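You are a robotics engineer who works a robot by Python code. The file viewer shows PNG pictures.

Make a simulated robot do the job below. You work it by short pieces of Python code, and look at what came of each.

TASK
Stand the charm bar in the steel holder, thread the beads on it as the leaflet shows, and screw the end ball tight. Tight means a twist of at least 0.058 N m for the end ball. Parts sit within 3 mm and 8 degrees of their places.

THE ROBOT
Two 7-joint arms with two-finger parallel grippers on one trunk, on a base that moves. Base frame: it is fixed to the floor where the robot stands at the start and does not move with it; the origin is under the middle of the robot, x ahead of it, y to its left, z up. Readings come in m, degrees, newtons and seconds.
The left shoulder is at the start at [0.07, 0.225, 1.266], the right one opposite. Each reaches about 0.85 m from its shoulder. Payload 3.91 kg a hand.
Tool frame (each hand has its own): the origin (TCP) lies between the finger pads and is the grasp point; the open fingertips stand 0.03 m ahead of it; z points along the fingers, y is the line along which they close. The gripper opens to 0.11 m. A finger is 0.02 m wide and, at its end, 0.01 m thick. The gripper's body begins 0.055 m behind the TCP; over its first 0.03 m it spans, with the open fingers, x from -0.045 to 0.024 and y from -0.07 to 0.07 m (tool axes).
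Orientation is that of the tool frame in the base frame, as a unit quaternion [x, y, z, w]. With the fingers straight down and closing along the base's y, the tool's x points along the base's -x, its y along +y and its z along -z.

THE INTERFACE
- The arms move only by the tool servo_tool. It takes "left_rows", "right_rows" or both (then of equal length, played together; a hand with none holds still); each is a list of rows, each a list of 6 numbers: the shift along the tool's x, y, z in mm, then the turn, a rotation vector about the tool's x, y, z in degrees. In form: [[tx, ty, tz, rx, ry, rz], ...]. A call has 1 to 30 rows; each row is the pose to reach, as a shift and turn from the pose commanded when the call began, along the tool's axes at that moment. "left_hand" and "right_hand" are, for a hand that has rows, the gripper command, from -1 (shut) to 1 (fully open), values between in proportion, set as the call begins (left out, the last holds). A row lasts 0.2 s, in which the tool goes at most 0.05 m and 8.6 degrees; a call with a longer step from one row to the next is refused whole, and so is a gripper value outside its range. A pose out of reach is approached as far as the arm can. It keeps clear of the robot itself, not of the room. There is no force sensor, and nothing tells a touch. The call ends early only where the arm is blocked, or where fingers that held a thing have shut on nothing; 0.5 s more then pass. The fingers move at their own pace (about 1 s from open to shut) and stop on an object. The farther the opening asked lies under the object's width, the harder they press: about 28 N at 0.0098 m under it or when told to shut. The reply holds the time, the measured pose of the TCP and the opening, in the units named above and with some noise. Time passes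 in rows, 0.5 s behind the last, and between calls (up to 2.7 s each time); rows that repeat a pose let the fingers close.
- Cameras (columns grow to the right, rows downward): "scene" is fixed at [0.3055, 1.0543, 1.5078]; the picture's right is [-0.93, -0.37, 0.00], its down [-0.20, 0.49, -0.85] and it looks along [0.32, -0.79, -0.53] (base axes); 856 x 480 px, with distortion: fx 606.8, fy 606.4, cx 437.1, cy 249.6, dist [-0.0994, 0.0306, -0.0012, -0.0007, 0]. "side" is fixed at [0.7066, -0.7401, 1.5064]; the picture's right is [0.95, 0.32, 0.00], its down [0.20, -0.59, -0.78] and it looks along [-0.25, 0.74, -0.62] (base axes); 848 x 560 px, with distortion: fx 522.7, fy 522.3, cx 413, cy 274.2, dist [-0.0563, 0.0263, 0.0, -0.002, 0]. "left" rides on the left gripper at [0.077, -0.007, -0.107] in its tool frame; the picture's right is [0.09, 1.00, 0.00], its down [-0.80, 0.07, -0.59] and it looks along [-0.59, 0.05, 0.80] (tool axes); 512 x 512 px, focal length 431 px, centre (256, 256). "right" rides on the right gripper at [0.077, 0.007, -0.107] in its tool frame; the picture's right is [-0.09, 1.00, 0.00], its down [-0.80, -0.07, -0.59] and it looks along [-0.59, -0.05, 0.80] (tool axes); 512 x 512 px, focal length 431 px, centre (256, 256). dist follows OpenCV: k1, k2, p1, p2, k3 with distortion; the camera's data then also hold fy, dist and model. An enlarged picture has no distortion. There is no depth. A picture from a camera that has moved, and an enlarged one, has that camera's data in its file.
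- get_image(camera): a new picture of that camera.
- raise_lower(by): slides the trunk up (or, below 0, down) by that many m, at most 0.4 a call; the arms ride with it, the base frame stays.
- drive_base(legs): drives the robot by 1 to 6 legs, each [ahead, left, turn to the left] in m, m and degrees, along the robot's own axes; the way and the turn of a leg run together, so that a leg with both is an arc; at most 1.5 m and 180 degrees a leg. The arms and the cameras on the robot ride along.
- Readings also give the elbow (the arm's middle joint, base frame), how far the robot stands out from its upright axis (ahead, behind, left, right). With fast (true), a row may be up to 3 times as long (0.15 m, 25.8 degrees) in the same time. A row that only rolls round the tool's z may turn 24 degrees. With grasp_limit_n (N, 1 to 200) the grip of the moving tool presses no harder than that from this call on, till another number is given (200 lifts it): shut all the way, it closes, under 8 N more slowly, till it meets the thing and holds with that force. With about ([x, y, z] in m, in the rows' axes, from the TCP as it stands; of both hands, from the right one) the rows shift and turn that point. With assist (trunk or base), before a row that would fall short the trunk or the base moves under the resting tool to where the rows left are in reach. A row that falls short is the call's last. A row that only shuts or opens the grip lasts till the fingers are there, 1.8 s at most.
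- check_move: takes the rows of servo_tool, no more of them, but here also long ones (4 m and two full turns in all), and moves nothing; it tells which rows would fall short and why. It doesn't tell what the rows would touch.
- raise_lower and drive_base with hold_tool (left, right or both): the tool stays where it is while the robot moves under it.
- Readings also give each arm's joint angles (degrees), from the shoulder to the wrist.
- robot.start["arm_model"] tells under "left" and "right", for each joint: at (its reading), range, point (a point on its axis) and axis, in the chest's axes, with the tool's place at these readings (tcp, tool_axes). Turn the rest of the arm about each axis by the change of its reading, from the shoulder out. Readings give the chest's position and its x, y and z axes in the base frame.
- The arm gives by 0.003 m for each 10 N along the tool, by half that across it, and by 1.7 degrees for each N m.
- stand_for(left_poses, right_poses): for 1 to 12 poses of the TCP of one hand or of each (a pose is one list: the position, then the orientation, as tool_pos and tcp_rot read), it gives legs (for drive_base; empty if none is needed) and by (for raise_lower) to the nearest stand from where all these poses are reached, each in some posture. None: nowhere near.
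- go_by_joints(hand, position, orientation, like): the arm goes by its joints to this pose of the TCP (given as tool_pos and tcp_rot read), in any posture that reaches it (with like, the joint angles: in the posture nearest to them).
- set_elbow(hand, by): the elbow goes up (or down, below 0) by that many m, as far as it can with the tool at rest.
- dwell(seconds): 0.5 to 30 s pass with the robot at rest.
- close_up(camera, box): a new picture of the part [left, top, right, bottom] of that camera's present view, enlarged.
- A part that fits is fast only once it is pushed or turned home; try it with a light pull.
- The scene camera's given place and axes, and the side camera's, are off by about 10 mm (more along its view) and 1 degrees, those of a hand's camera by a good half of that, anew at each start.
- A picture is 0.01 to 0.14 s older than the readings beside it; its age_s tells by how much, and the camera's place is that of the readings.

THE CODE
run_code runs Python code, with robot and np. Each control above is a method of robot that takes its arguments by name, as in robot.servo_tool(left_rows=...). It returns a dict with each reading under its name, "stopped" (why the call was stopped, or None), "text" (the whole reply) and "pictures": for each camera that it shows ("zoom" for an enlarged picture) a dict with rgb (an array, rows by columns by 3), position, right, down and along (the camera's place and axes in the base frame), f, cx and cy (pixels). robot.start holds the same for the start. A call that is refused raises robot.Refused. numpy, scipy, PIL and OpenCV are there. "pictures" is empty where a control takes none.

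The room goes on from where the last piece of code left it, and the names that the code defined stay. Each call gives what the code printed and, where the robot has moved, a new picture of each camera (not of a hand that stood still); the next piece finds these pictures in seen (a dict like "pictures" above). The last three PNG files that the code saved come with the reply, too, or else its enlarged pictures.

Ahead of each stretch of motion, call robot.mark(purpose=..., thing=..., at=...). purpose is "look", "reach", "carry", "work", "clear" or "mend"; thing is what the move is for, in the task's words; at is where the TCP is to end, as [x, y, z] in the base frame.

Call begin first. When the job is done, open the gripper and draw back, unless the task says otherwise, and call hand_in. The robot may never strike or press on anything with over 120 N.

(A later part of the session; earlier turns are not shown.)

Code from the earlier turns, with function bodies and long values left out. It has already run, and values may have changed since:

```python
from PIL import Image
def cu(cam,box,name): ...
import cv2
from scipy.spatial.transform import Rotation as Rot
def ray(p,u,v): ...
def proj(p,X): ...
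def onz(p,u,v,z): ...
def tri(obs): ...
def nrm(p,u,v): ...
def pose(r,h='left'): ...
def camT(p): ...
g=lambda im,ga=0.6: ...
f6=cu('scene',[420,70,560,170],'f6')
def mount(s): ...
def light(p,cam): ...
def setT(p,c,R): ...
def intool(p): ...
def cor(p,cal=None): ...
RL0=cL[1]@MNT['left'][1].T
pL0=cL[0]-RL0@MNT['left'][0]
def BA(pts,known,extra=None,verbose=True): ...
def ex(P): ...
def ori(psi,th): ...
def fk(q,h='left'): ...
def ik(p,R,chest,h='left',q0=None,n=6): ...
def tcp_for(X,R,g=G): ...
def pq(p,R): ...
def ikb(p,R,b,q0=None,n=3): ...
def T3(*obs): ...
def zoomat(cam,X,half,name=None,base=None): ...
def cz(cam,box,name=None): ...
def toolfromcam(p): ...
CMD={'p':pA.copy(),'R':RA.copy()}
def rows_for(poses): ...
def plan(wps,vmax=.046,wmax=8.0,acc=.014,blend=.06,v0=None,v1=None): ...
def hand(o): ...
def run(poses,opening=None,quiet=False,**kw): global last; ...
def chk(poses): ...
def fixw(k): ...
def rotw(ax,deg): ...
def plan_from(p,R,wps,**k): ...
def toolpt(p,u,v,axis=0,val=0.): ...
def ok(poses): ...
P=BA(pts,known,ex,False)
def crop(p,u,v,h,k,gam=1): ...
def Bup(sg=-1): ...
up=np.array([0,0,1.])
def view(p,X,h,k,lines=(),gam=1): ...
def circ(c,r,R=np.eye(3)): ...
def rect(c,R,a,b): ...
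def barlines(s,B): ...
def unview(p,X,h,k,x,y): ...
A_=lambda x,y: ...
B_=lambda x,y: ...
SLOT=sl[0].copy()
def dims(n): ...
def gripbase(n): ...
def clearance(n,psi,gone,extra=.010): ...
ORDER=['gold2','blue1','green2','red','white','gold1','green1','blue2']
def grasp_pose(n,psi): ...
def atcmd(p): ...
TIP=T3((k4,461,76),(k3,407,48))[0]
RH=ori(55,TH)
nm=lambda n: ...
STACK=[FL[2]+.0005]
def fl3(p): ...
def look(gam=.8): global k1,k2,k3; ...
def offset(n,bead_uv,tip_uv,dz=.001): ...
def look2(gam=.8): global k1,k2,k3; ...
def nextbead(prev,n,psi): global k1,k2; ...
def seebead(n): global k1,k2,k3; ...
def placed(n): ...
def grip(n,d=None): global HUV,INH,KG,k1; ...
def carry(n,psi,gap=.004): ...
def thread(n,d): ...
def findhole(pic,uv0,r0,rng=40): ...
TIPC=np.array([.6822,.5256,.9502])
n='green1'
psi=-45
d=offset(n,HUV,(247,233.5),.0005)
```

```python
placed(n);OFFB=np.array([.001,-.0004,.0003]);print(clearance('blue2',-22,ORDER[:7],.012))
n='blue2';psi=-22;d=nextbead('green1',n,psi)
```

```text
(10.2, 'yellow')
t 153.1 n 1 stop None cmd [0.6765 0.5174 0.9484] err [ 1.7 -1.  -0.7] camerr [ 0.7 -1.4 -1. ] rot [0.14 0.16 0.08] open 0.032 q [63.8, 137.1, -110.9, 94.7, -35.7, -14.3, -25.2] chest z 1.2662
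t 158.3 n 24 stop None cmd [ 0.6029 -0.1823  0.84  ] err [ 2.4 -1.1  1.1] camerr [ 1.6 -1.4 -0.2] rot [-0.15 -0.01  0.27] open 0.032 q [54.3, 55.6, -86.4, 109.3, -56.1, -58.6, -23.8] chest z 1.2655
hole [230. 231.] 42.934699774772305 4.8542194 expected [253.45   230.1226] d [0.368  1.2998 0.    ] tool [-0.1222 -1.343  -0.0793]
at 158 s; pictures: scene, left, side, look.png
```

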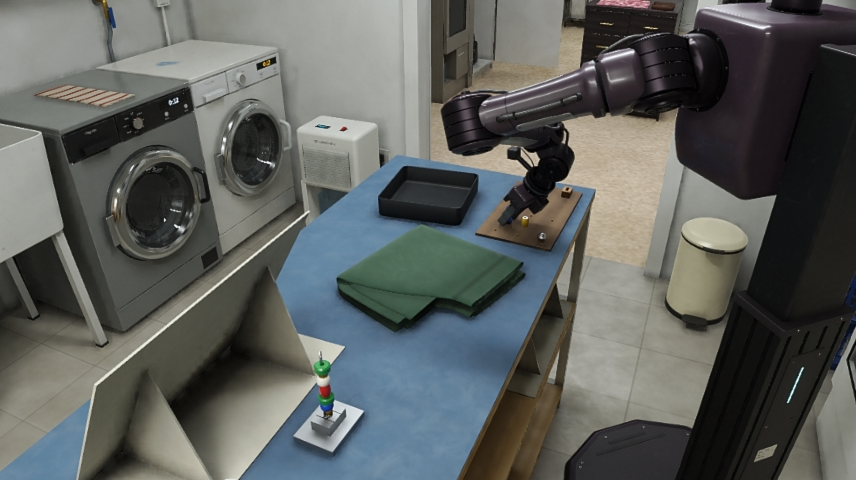

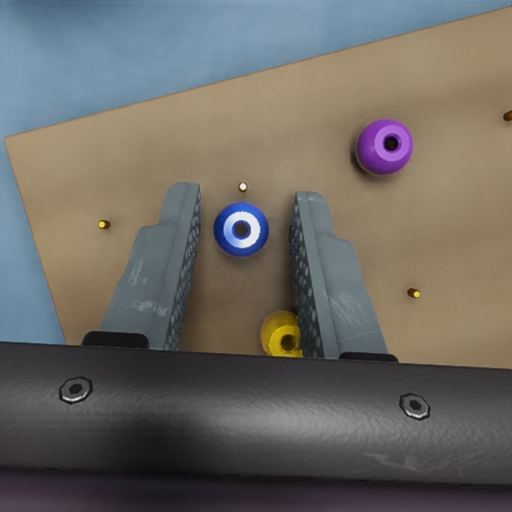

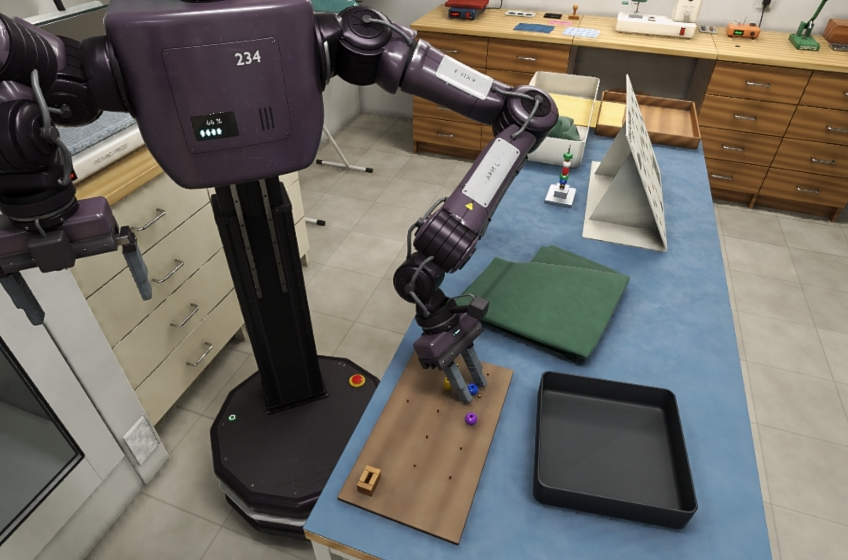

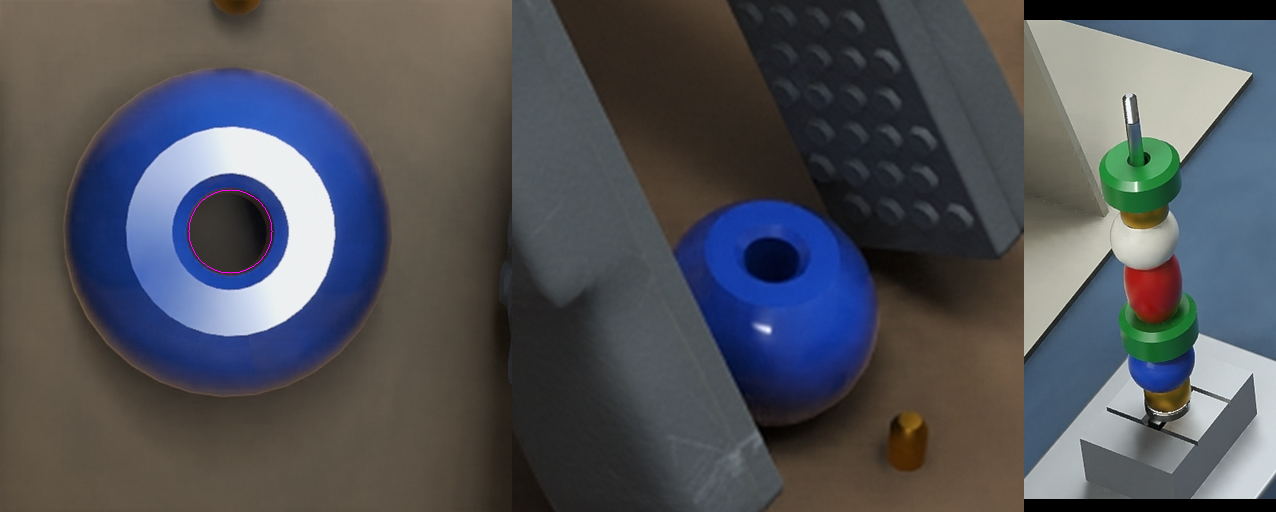

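```python
grip(n,d*.7);carry(n,psi);look()
```

```text
t 160.6 n 4 stop None cmd [ 0.6031 -0.1814  0.84  ] err [ 3.1 -1.2  1.1] camerr [ 1.1 -1.1  0.1] rot [-0.03  0.08  0.2 ] open 0.0176 q [54.3, 55.9, -86.4, 109.4, -56.0, -58.4, -24.0] chest z 1.2655
held hole [254. 219.] 42.934699774772305 4.9151626 [253.45   230.1226]
t 166.2 n 23 stop None cmd [0.6761 0.5169 0.987 ] err [ 2.3 -1.3  0.5] camerr [ 1.6 -1.5  1.1] rot [ 0.05  0.04 -0.14] open 0.0176 q [59.0, 140.7, -104.7, 97.6, -38.4, -11.4, -24.1] chest z 1.2671
at 166 s; pictures: scene, left, side, look.png
```

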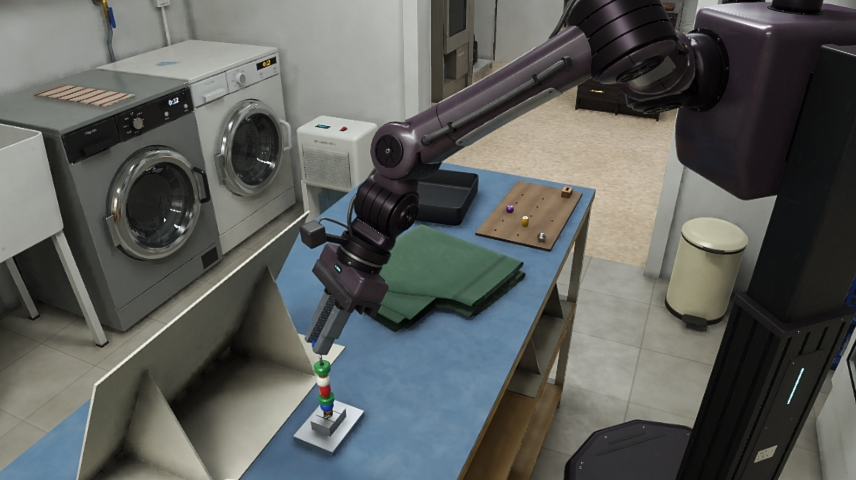

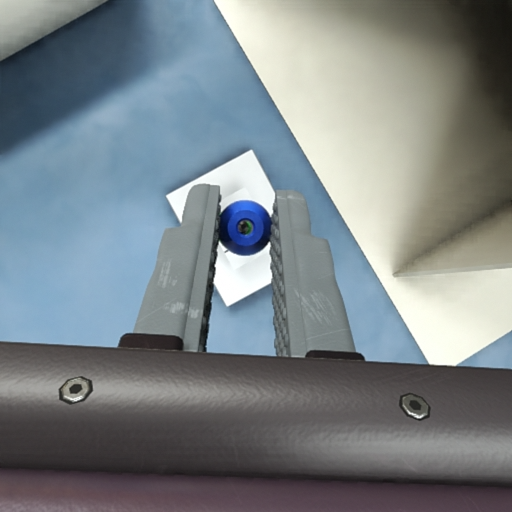

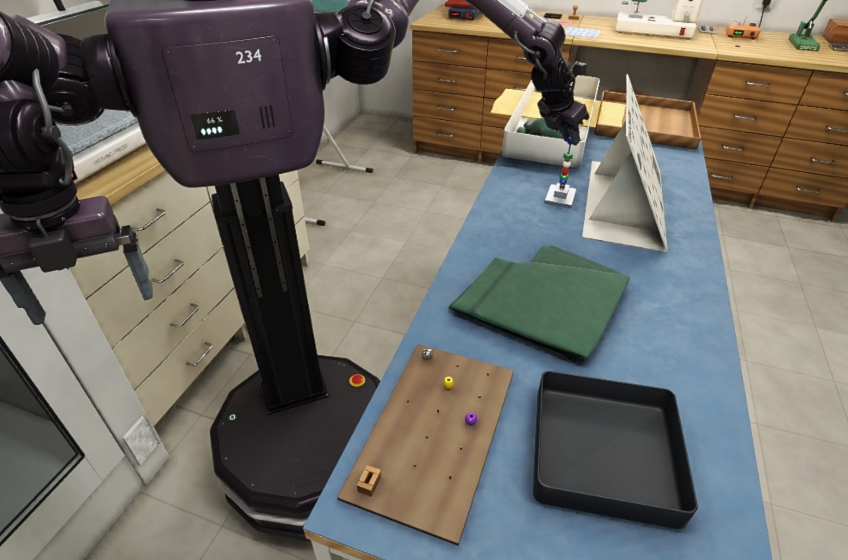

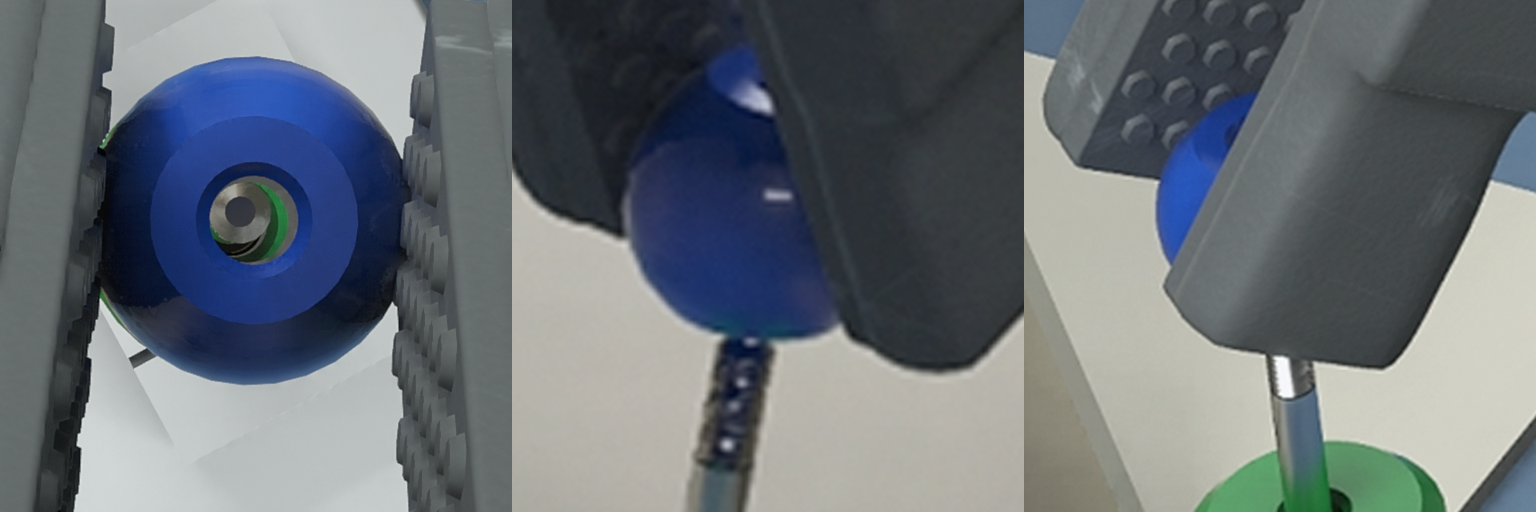

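```python
d=offset(n,HUV,(241,211.5),.001);thread(n,d*.7);look2()
# size of the hand camera's body, from the early scene picture
for uv in((627,210),(623,235),(578,283),(526,240),(577,172)):
    o,dd=ray(cor(f6),*uv);X=o+dd*((pL0[1]-.007)-o[1])/dd[1];print(RL0.T@(X-pL0))
```

```text
bead [0.6822 0.5256 0.9702] tip [0.6823 0.5263 0.9502] d [0.1202 0.7445 0.    ]
t 167.6 n 6 stop None cmd [0.6762 0.5174 0.9606] err [ 2.8 -0.4  0.5] camerr [ 1.5 -0.6  1. ] rot [ 0.15  0.06 -0.17] open 0.0176 q [60.7, 137.9, -109.0, 95.8, -35.3, -12.8, -24.0] chest z 1.2671
[ 0.1002 -0.0069 -0.1325]
[ 0.0996 -0.0069 -0.1241]
[ 0.0861 -0.0069 -0.106 ]
[ 0.0675 -0.0069 -0.1181]
[ 0.0827 -0.0069 -0.1429]
at 168 s; pictures: scene, left, side, look.png
```

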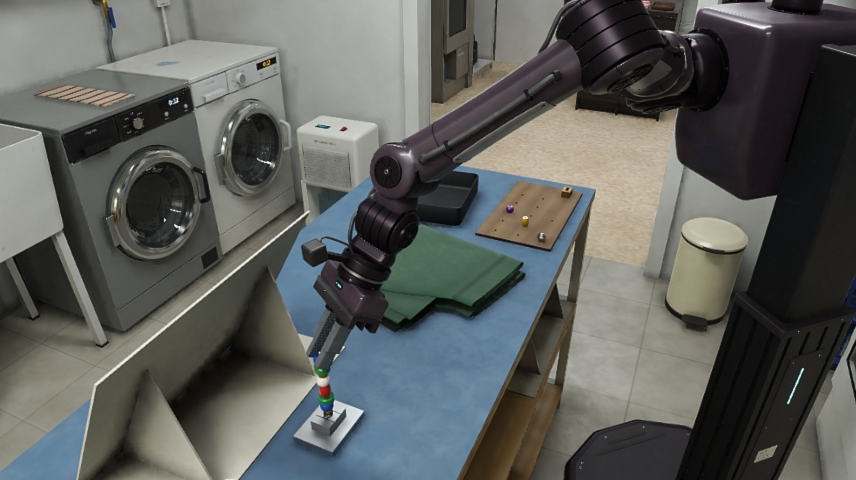

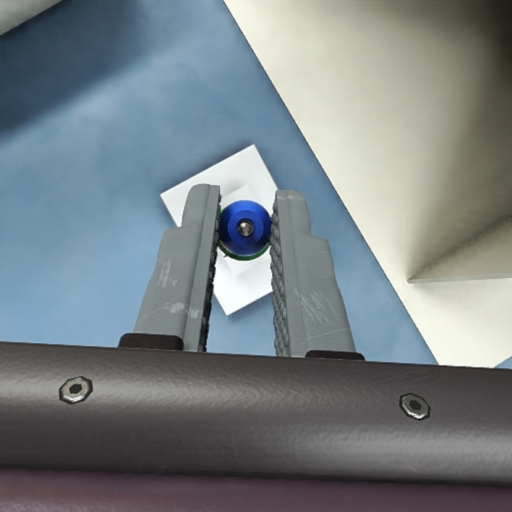

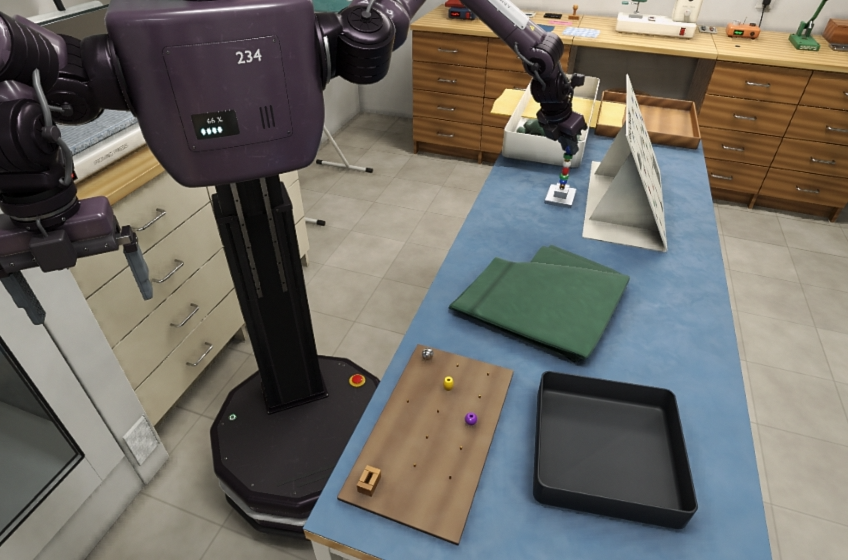

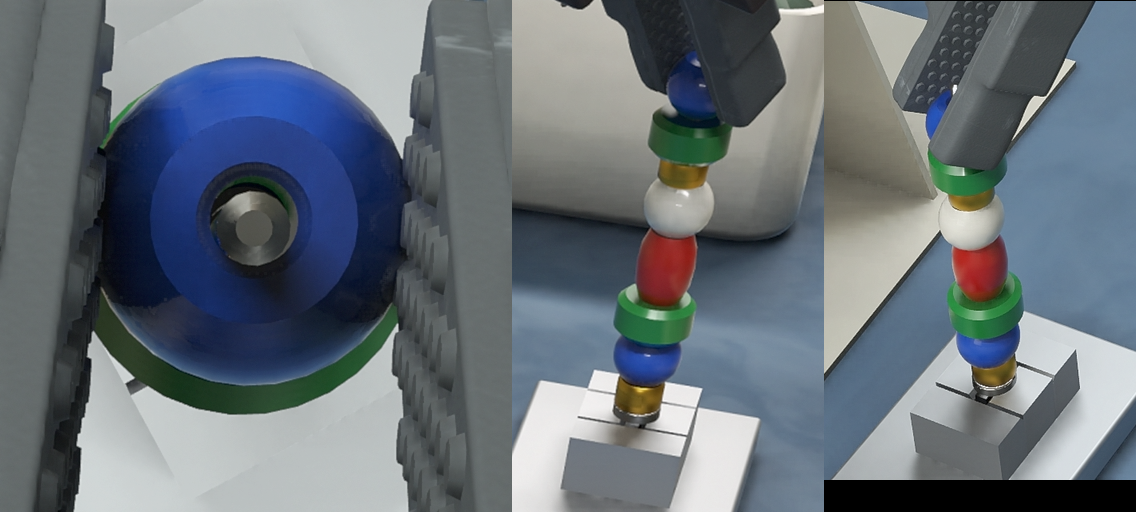

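```python
placed(n);print(STACK)
p0=CMD['p'].copy();back=p0-.042*np.array([np.cos(np.radians(55)),np.sin(np.radians(55)),0])+up*.018
GB=np.array([0,0,.023]);Rball=ori(120,0);pb=P['ball']-Rball@GB-OFFB
pl=plan([(back,RH),([.68,.17,.945],rotw([0,-1,0],22)@ori(85,8)),(pb+up*.06,Rball),(pb,Rball)],blend=[.018,.16,.025],v0=.009,v1=.006)
ph=np.r_[TIPC[:2],TIP[2]+.004+.0097+.023]
good=ok(pl) and ok(pl[::3]+[pl[-1],(pb+up*.05,Rball),(np.array([.69,.17,.965]),rotw([0,-1,0],22)@ori(175,0)),(ph+up*.02,ori(235,0)),(ph,ori(235,0))]+[(ph-up*.01,ori(a_,0)) for a_ in(150,60,-30,-60)])
print(len(pl),good)
if good:
    robot.mark(purpose='clear',thing='blue bead',at=fl3(back))
    r=run([(p0,RH)],opening=.032);assert r['left_opening']>.028
    robot.mark(purpose='reach',thing='end ball',at=fl3(pb))
    run(pl)
    BB=[202,170,290,258]
    k1=cz('left',BB);k2=zoomat('side',P['ball'],30);k3=zoomat('scene',P['ball'],30)
    Image.fromarray(np.hstack([g(k1['rgb'],.8),view(k2,P['ball'],128,2),view(k3,P['ball'],64,4)])).save('look.png')
    print(proj(atcmd(k1),CMD['p']+Rball@GB))
    t2=zoomat('side',TIP,30);t3=zoomat('scene',TIP,30)
    Image.fromarray(np.hstack([view(t2,TIP,64,4,[(circ(TIP,.001),(255,0,0))]),view(t3,TIP,64,4,[(circ(TIP,.001),(255,0,0))])])).save('tip.png')
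```

```text
[np.float64(0.8318402239346913), np.float64(0.8408402239346913), np.float64(0.8568402239346913), np.float64(0.8688402239346913), np.float64(0.8908402239346913), np.float64(0.9068402239346913), np.float64(0.9158402239346913), np.float64(0.9278402239346913), np.float64(0.9438402239346914)]
23 True
t 168.4 n 1 stop None cmd [0.6762 0.5174 0.9606] err [ 2.8 -0.   0.7] camerr [ 1.5 -0.2  1.1] rot [ 0.15  0.14 -0.17] open 0.0326 q [60.7, 137.8, -109.0, 95.6, -35.4, -12.7, -24.1] chest z 1.2671
t 173.9 n 23 stop None cmd [ 0.5188 -0.1343  0.8399] err [1.9 0.3 1.1] camerr [0.6 0.4 0.4] rot [ 0.06 -0.14  0.07] open 0.0326 q [78.8, 54.7, -109.9, 113.0, -65.3, -17.1, 135.6] chest z 1.267
[255.2834 302.8218]
at 174 s; pictures: scene, left, side, look.png, tip.png
```

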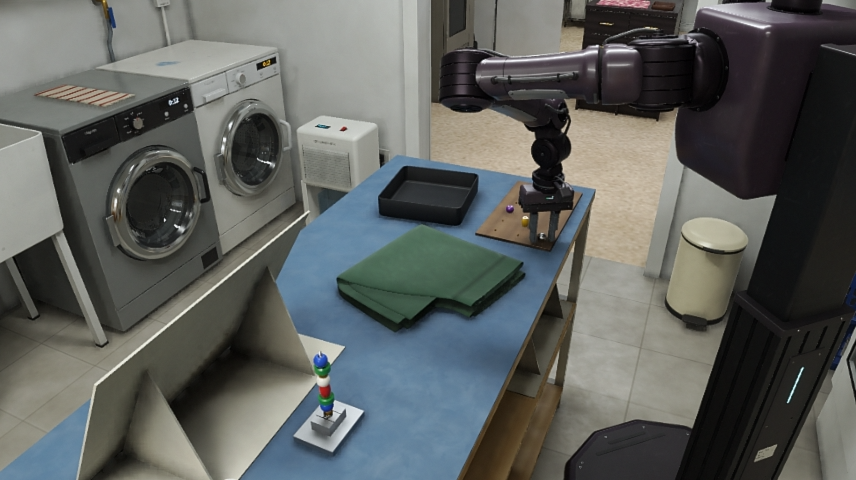

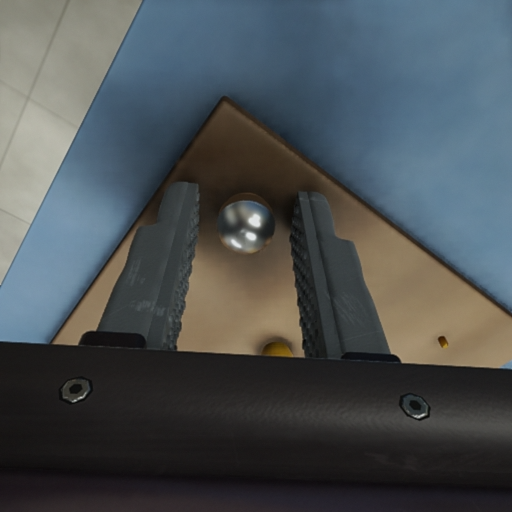

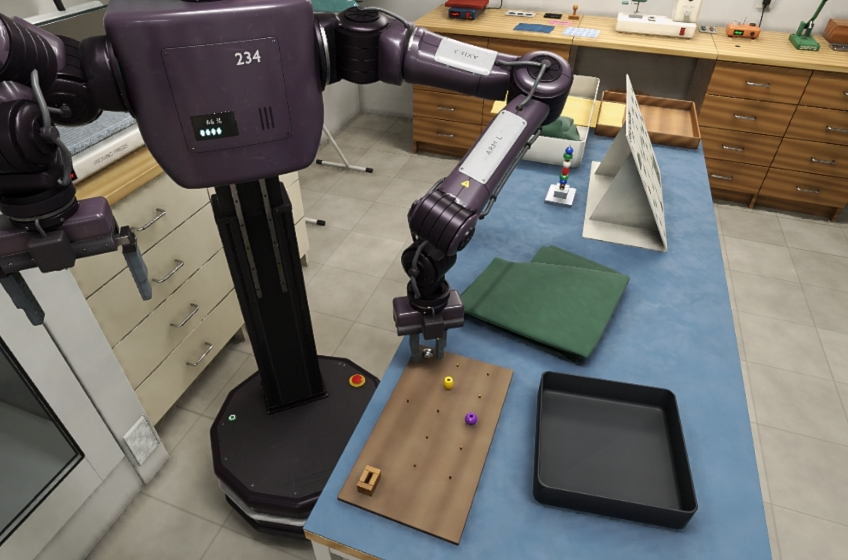

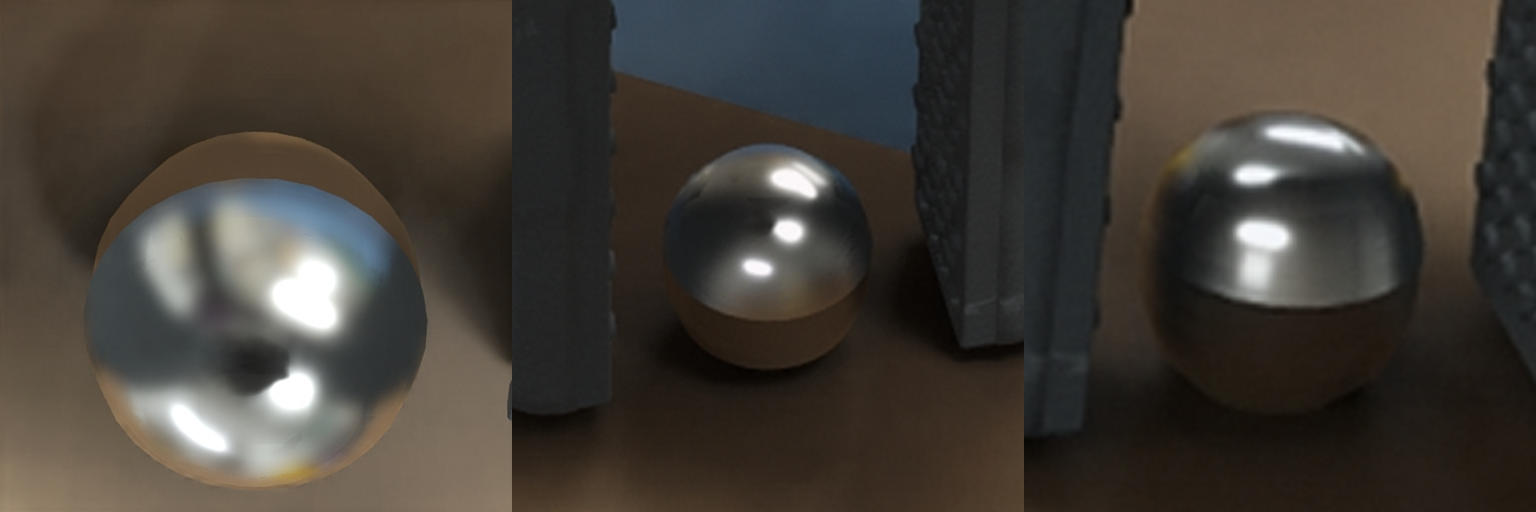

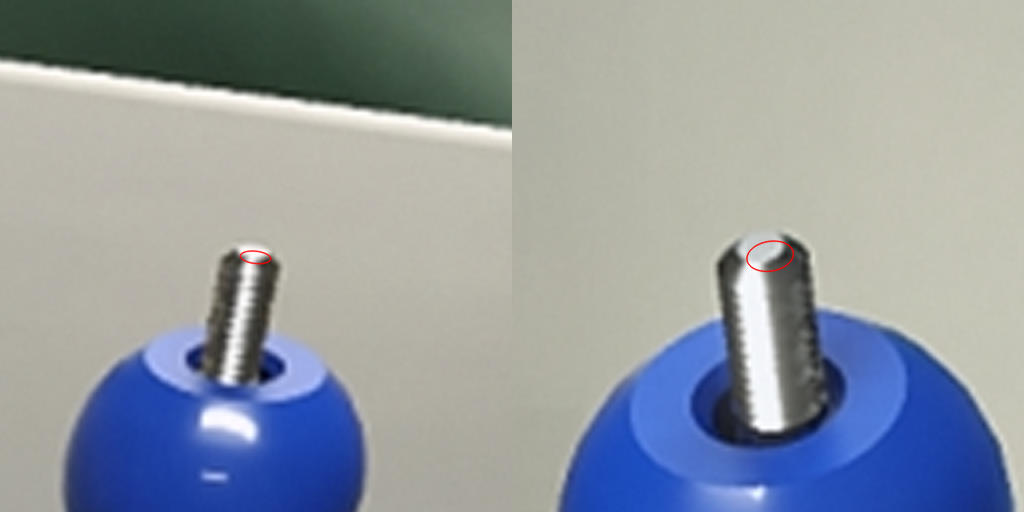

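```python
A_=lambda x,y:unview(t2,TIP,64,4,x,y);B_=lambda x,y:unview(t3,TIP,64,4,x-512,y)
TIP2=T3(A_(254,249),B_(761,246));BTOP=T3(A_(235,364),B_(768,397));print(TIP2,BTOP);TIP2=TIP2[0];BTOP=BTOP[0]
p=CMD['p']+Rball@[-.0005,0,0]
r=run([(p,Rball)]*4,opening=0,grasp_limit_n=20)
assert .016<r['left_opening']<.0205
kb0=cz('left',BB)
RS=ori(235,0)
ph=np.r_[TIPC[:2],TIP2[2]+.004+.0097+.023]
pl=plan([(p+up*.055,Rball),(np.array([.69,.17,.965]),rotw([0,-1,0],22)@ori(175,0)),(ph+up*.02,RS),(ph,RS)],blend=[.027,.16,.018],v0=.008,v1=.007,vmax=.04)
robot.mark(purpose='carry',thing='end ball',at=fl3(ph-up*.009))
if ok(pl):
    run(pl)
    def look3(name='look',gam=.8):
        global k1,k2,k3
        k1=cz('left',BB);k2=zoomat('side',TIP,30);k3=zoomat('scene',TIP,30)
        L=[([TIP2-up*.03,TIP2+up*.03],(255,0,0))]
        Image.fromarray(np.hstack([g(k1['rgb'],gam),view(k2,TIP+up*.004,64,4,L,gam),view(k3,TIP+up*.004,128,2,L,gam)])).save(name+'.png')
    Image.fromarray(g(kb0['rgb'],.8)).save('grip.png');look3()
```

```text
(array([0.683 , 0.5239, 0.9518]), [0.0002, 0.0002]) (array([0.6833, 0.5243, 0.9433]), [0.0003, 0.0003])
t 175.9 n 4 stop None cmd [ 0.5191 -0.1348  0.8399] err [ 2.4 -0.3  0.8] camerr [ 2.9 -0.3  0.3] rot [ 0.28  0.07 -0.04] open 0.0188 q [78.8, 54.5, -109.7, 112.6, -65.5, -16.7, 135.5] chest z 1.267
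t 181.8 n 25 stop None cmd [0.6822 0.5256 0.9885] err [ 0.1 -1.3 -0.7] camerr [-1.2  0.1  0.5] rot [0.32 0.05 0.08] open 0.0188 q [63.2, 123.1, -101.2, 57.8, -67.5, 29.6, 134.2] chest z 1.2668
at 182 s; pictures: scene, left, side, grip.png, look.png
```

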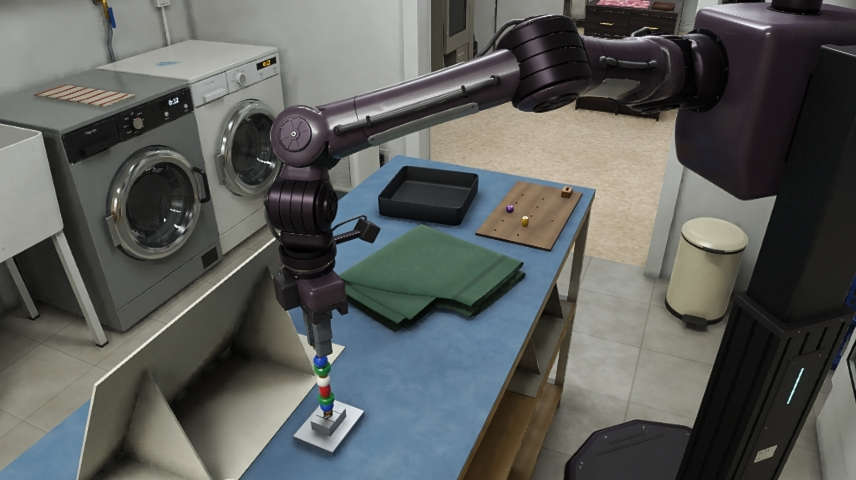

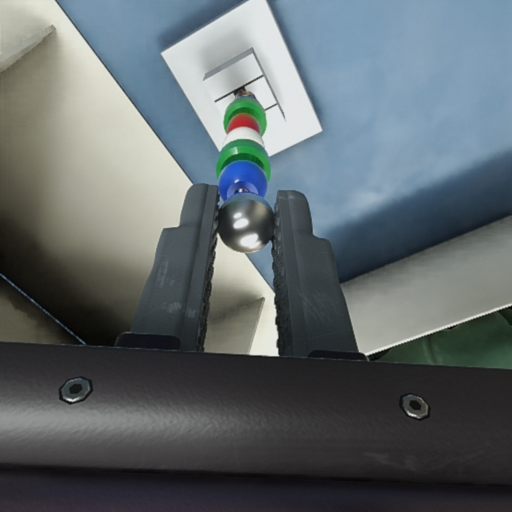

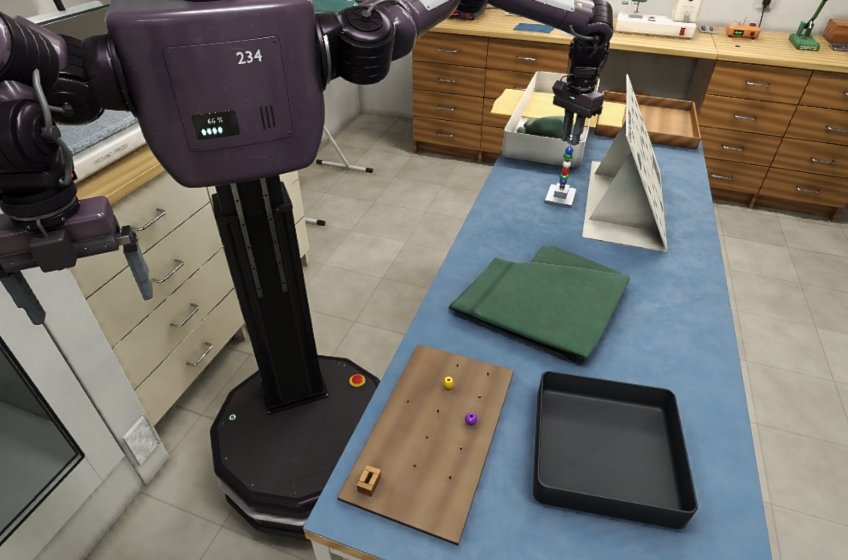

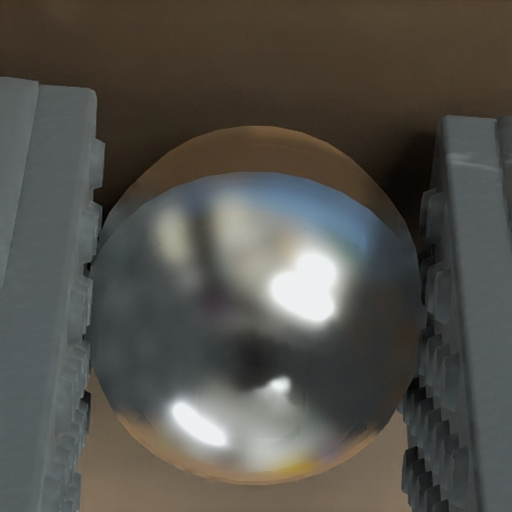

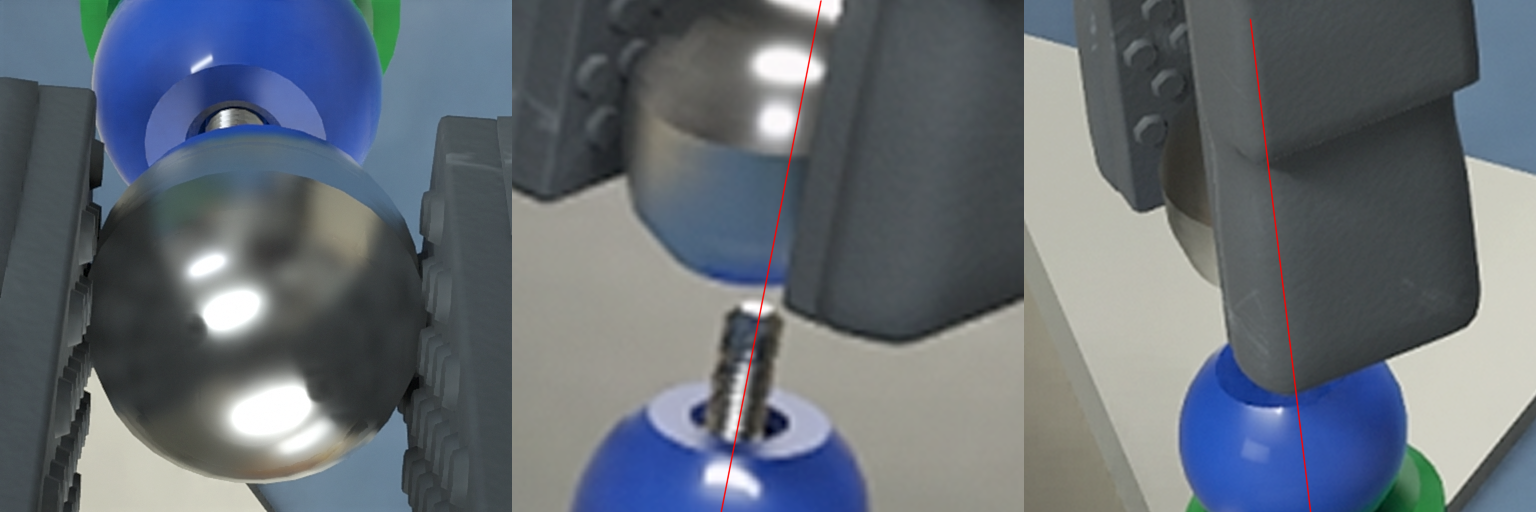

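```python
bT=toolpt(k1,255.5,305,2,.0235);print('ball in tool',bT*1e3)
for dz in(-.0005,0,.0005,.001):
    tT=toolpt(k1,235.5,145,2,CMD['p'][2]+dz-BTOP[2]);print(dz,tT*1e3,(RS@(tT-bT)+TIP2-BTOP)[:2]*1e3)
def sph(p,c,r):
    o=cor(p)['position'];a=(c-o)/np.linalg.norm(c-o);x=np.cross(a,up);x/=np.linalg.norm(x);return circ(c,r,np.array([x,np.cross(a,x),a]).T)
def fingers(pc,R,o): return [([pc+R@[sx*.0095,s*o/2,z] for sx,z in((1,0),(1,.0297),(-1,.0297),(-1,0))],(0,255,0)) for s in(1,-1)]
bc=np.r_[TIP2[:2]+[-.0010,.0004],CMD['p'][2]+.0003-.0235]
pcur=bc-RS@bT
Image.fromarray(np.hstack([view(k,TIP+up*.008,h,m,[(sph(k,bc,.01),(255,0,0))]+fingers(pcur,RS,.0198),.7) for k,h,m in((k2,64,5),(k3,80,4))])).save('ov.png')
```

```text
ball in tool [-0.4553  0.0398 23.5   ]
-0.0005 [-1.2851 -1.4965 44.6481] [ 1.4589 -0.5588]
0 [-1.5512 -1.4879 45.1481] [ 1.6045 -0.3359]
0.0005 [-1.8173 -1.4793 45.6481] [ 1.7501 -0.113 ]
0.001 [-2.0833 -1.4707 46.1481] [1.8957 0.1099]
at 182 s; pictures: ov.png
```

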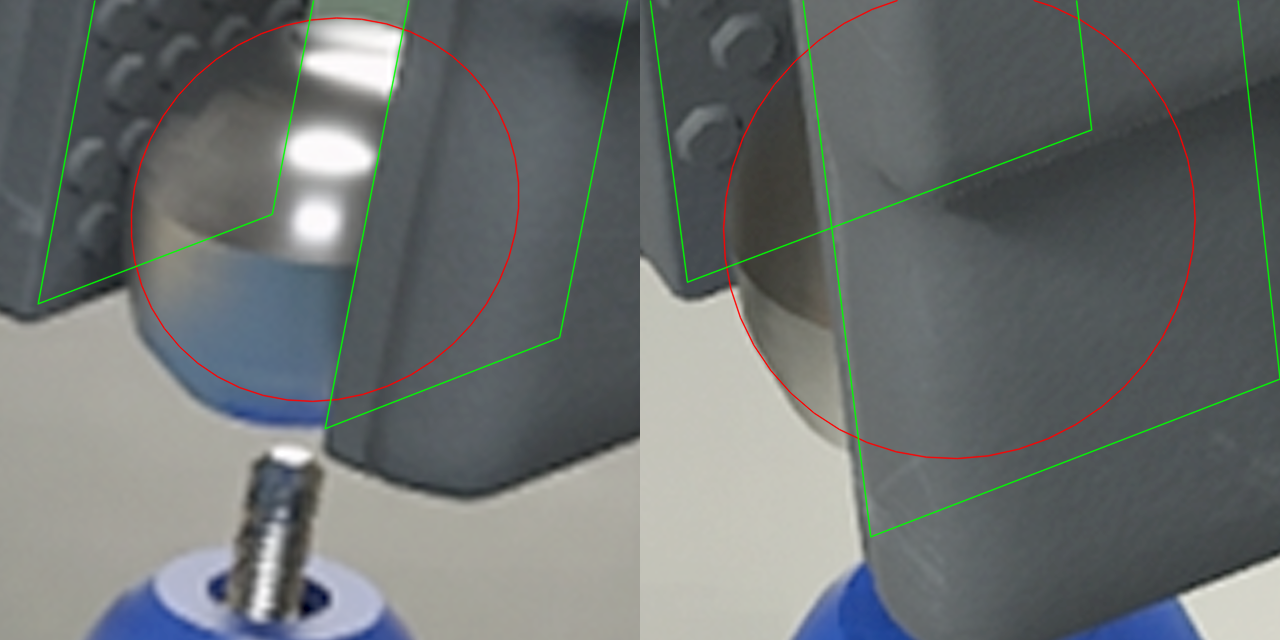

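```python
p=CMD['p']+[.0012,-.0006,0]
run([(p-up*.0015,RS),(p-up*.0035,RS),(p-up*.0055,RS)])
look3()
```

```text
t 182.9 n 3 stop None cmd [0.6834 0.525  0.983 ] err [ 1.6 -1.1  0.4] camerr [ 0.8  0.2 -0.4] rot [ 0.39 -0.01 -0.03] open 0.0188 q [63.9, 122.3, -102.2, 57.3, -66.9, 29.5, 134.5] chest z 1.2668
at 183 s; pictures: scene, left, side, look.png
```

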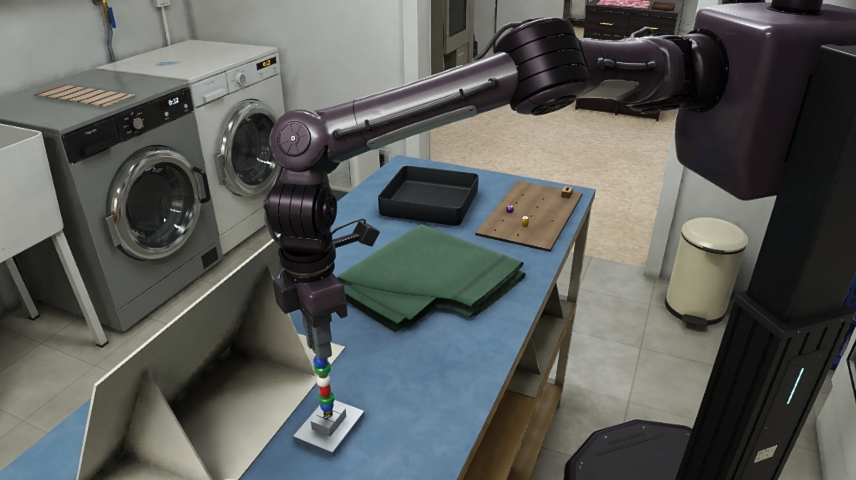

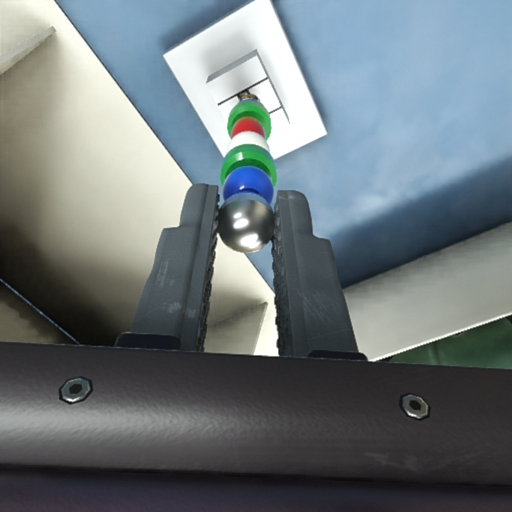

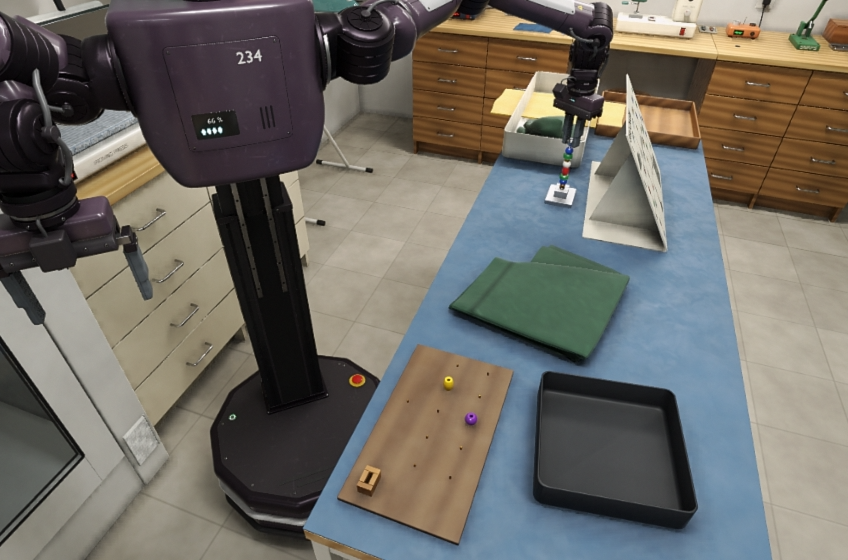

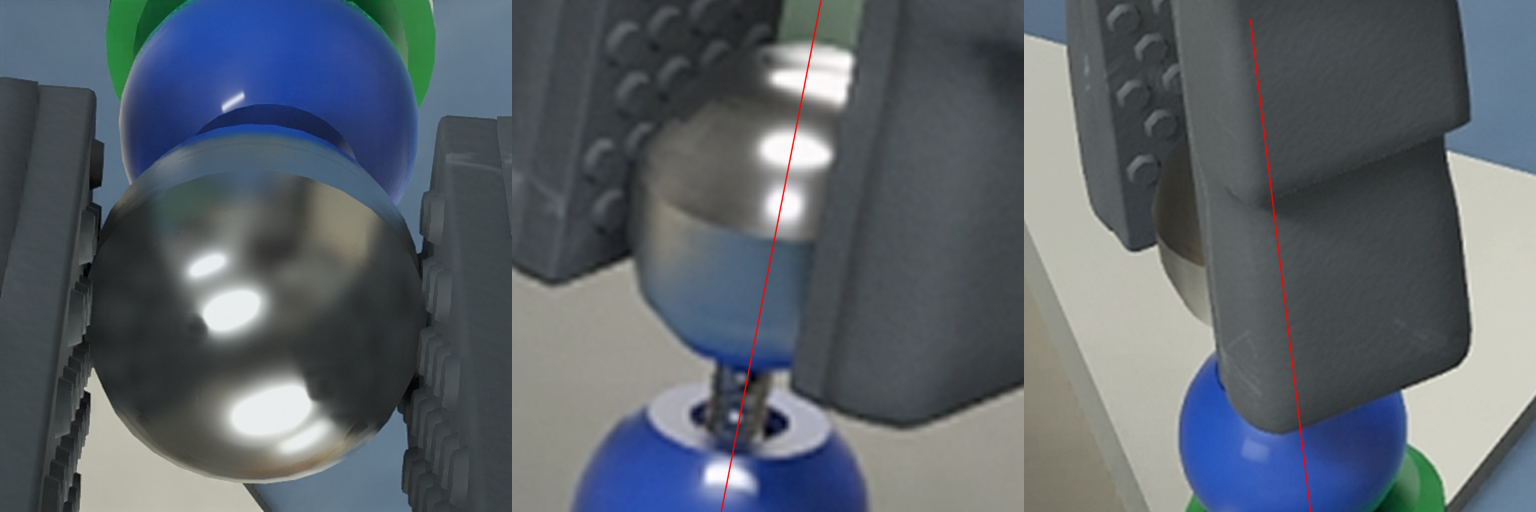

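```python
def shift(pa,pb,X,h=22,s=30):
    u,v=np.round(proj(cor(pa),X)).astype(int)
    A=cv2.cvtColor(pa['rgb'],cv2.COLOR_RGB2GRAY).astype(np.float32)**.5;B=cv2.cvtColor(pb['rgb'],cv2.COLOR_RGB2GRAY).astype(np.float32)**.5
    m=cv2.matchTemplate(B[v-h-s:v+h+s,u-h-s:u+h+s],A[v-h:v+h,u-h:u+h],cv2.TM_CCOEFF_NORMED);j,i=np.unravel_index(m.argmax(),m.shape)
    sub=lambda a,b,c:.5*(a-c)/(a-2*b+c)
    return np.array([i-s+sub(*m[j,i-1:i+2]),j-s+sub(*m[j-1:j+2,i])]),m.max()
def moved(a2,a3,b2,b3,X,h=22):
    s2,c2=shift(a2,b2,X,h);s3,c3=shift(a3,b3,X,int(h*1.6),40)
    Y,e=tri([(cor(b2),*(proj(cor(a2),X)+s2)),(cor(b3),*(proj(cor(a3),X)+s3))]);print('moved mm',((Y-X)*1e3).round(2),e,round(float(c2),3),round(float(c3),3));return Y-X
o2,o3=k2,k3;Xf=CMD['p']-up*.006
p=CMD['p']+RS@[0,.0005,0]
robot.mark(purpose='work',thing='end ball',at=fl3(p-up*.0055))
run([(p-up*.002,RS),(p-up*.004,RS)])
look3();moved(o2,o3,k2,k3,Xf,30)
```

```text
t 183.5 n 2 stop None cmd [0.683  0.5253 0.979 ] err [ 1.3 -0.3  1.5] camerr [ 0.  -0.   0.4] rot [ 0.32 -0.04  0.08] open 0.0188 q [64.4, 122.2, -102.9, 57.1, -66.5, 29.5, 134.6] chest z 1.2669
moved mm [-0.5   0.46 -3.19] [0.0, 0.0] 0.984 0.989
at 183 s; pictures: scene, side, look.png
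```

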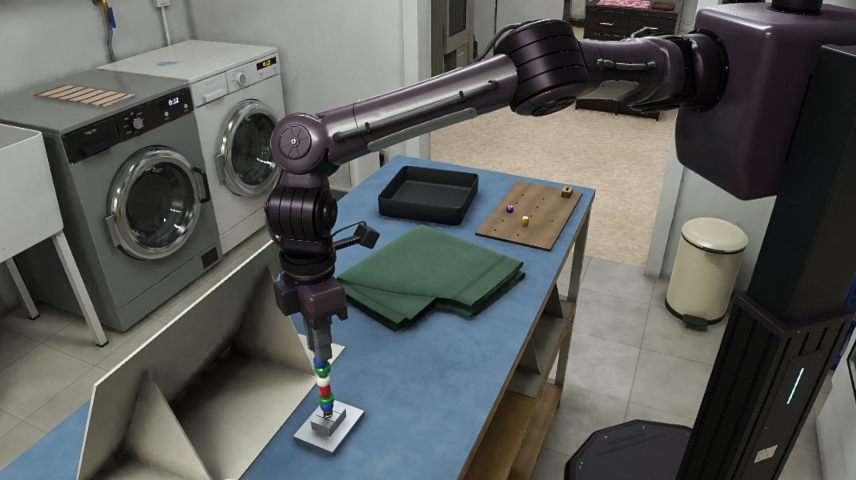

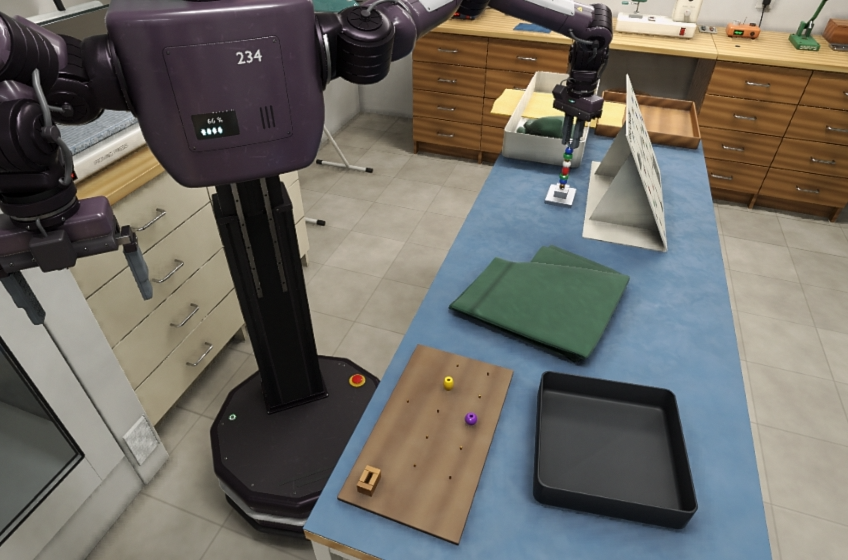

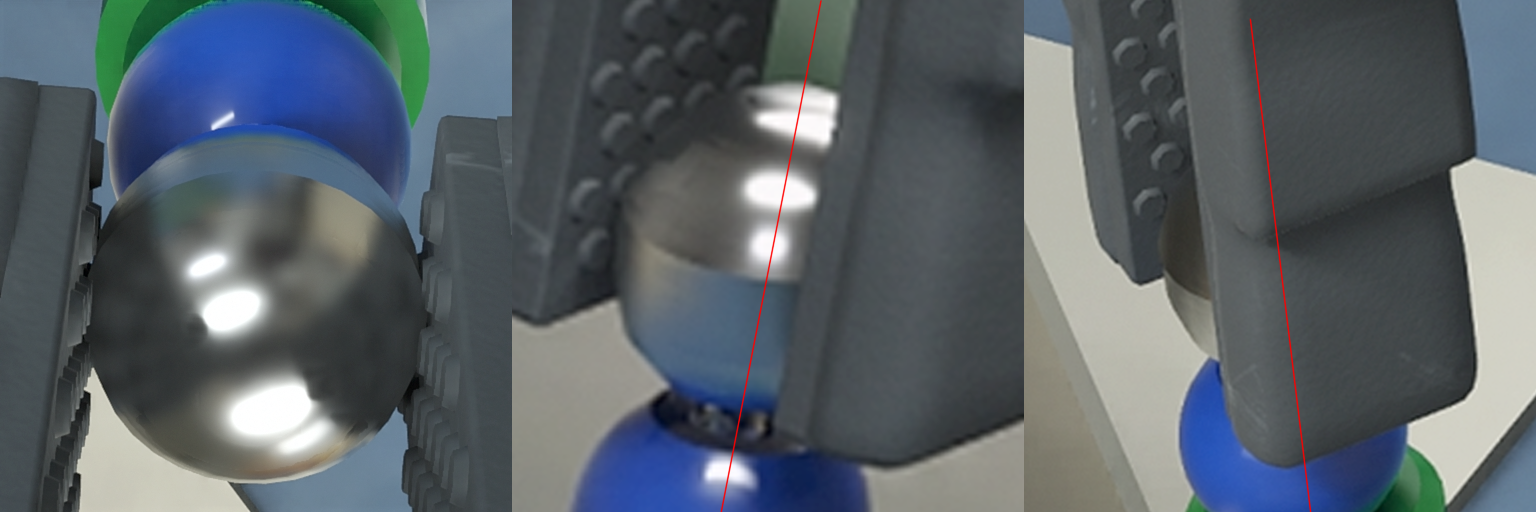

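```python
def roll(deg,feed=0.,step=20.,shift_w=np.zeros(3),lead=0,**kw):
    global last
    N=int(np.ceil(abs(deg)/step))+1;w=np.ones(N);w[0]=w[-1]=.5;f=np.r_[np.zeros(lead),np.cumsum(w)/w.sum()]
    R0=CMD['R'];t=R0.T@(shift_w-up*feed)
    rows=[[float(x) for x in np.r_[t*1e3*u,0,0,deg*u]] for u in f]
    if 'opening' in kw:kw['left_hand']=hand(kw.pop('opening'))
    r=robot.servo_tool(left_rows=rows,**kw);last=r
    CMD['p']=CMD['p']+R0@t;CMD['R']=R0@rotw([0,0,1],deg);p,R=pose(r)
    print('t',r['t'],'stop',r['stopped'],'cmd',CMD['p'],'pos',p,'rot',np.degrees(Rot.from_matrix(R@CMD['R'].T).as_rotvec()).round(2),'open',r['left_opening'],'q',r['left_joint angles'])
    if r['stopped']:print(r['text'])
    return r
print(last['text'])
ref2,ref3=k2,k3
hold0=zoomat('scene',SLOT,45)
robot.mark(purpose='work',thing='end ball',at=fl3(CMD['p']-up*.001))
roll(290,.001,grasp_limit_n=9)
look3();hold1=zoomat('scene',SLOT,45)
print([shift(hold0,hold1,P[k],15,20) for k in('hb1','hb3')])
```

```text
t: 183.5
left_tool_pos: [0.6843, 0.525, 0.9805]
left_tcp_rot: [-0.462, 0.887, 0.002, 0.0]
left_opening: 0.0188
left_joint angles: [64.4, 122.2, -102.9, 57.1, -66.5, 29.5, 134.6]
left_elbow: [0.4442, 0.3671, 1.3244]
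right_tool_pos: [0.1897, -0.4286, 1.119]
right_tcp_rot: [0.422, 0.907, 0.0, 0.0]
right_opening: 0.11
right_joint angles: [-25.0, 136.8, 37.8, 127.5, -63.9, 33.6, 161.0]
right_elbow: [-0.0945, -0.4045, 1.4688]
left joints allow a turn about the tool's z of: [360.0, -50.0]
trunk travel left (down, up): [-0.761, 0.179]
robot x, y, heading: [0.1084, 0.0064, -49.8]
stands out: [0.435, 0.265, 0.824, 0.497]
chest position: [0.1117, 0.0049, 1.2669]
chest axes: [[0.6444, -0.7647, -0.0014], [0.7647, 0.6444, -0.0017], [0.0022, 0.0, 1.0]]
t 187.0 stop None cmd [0.683  0.5253 0.978 ] pos [0.6844 0.5255 0.9794] rot [0.11 0.2  0.08] open 0.0189 q [-1.2, 114.8, -113.9, 66.7, 33.4, 45.3, -80.5]
[(array([-0.0577,  0.0033]), np.float32(0.9993924)), (array([0.0086, 0.0503]), np.float32(0.99875057))]
at 187 s; pictures: scene, left, side, look.png
```

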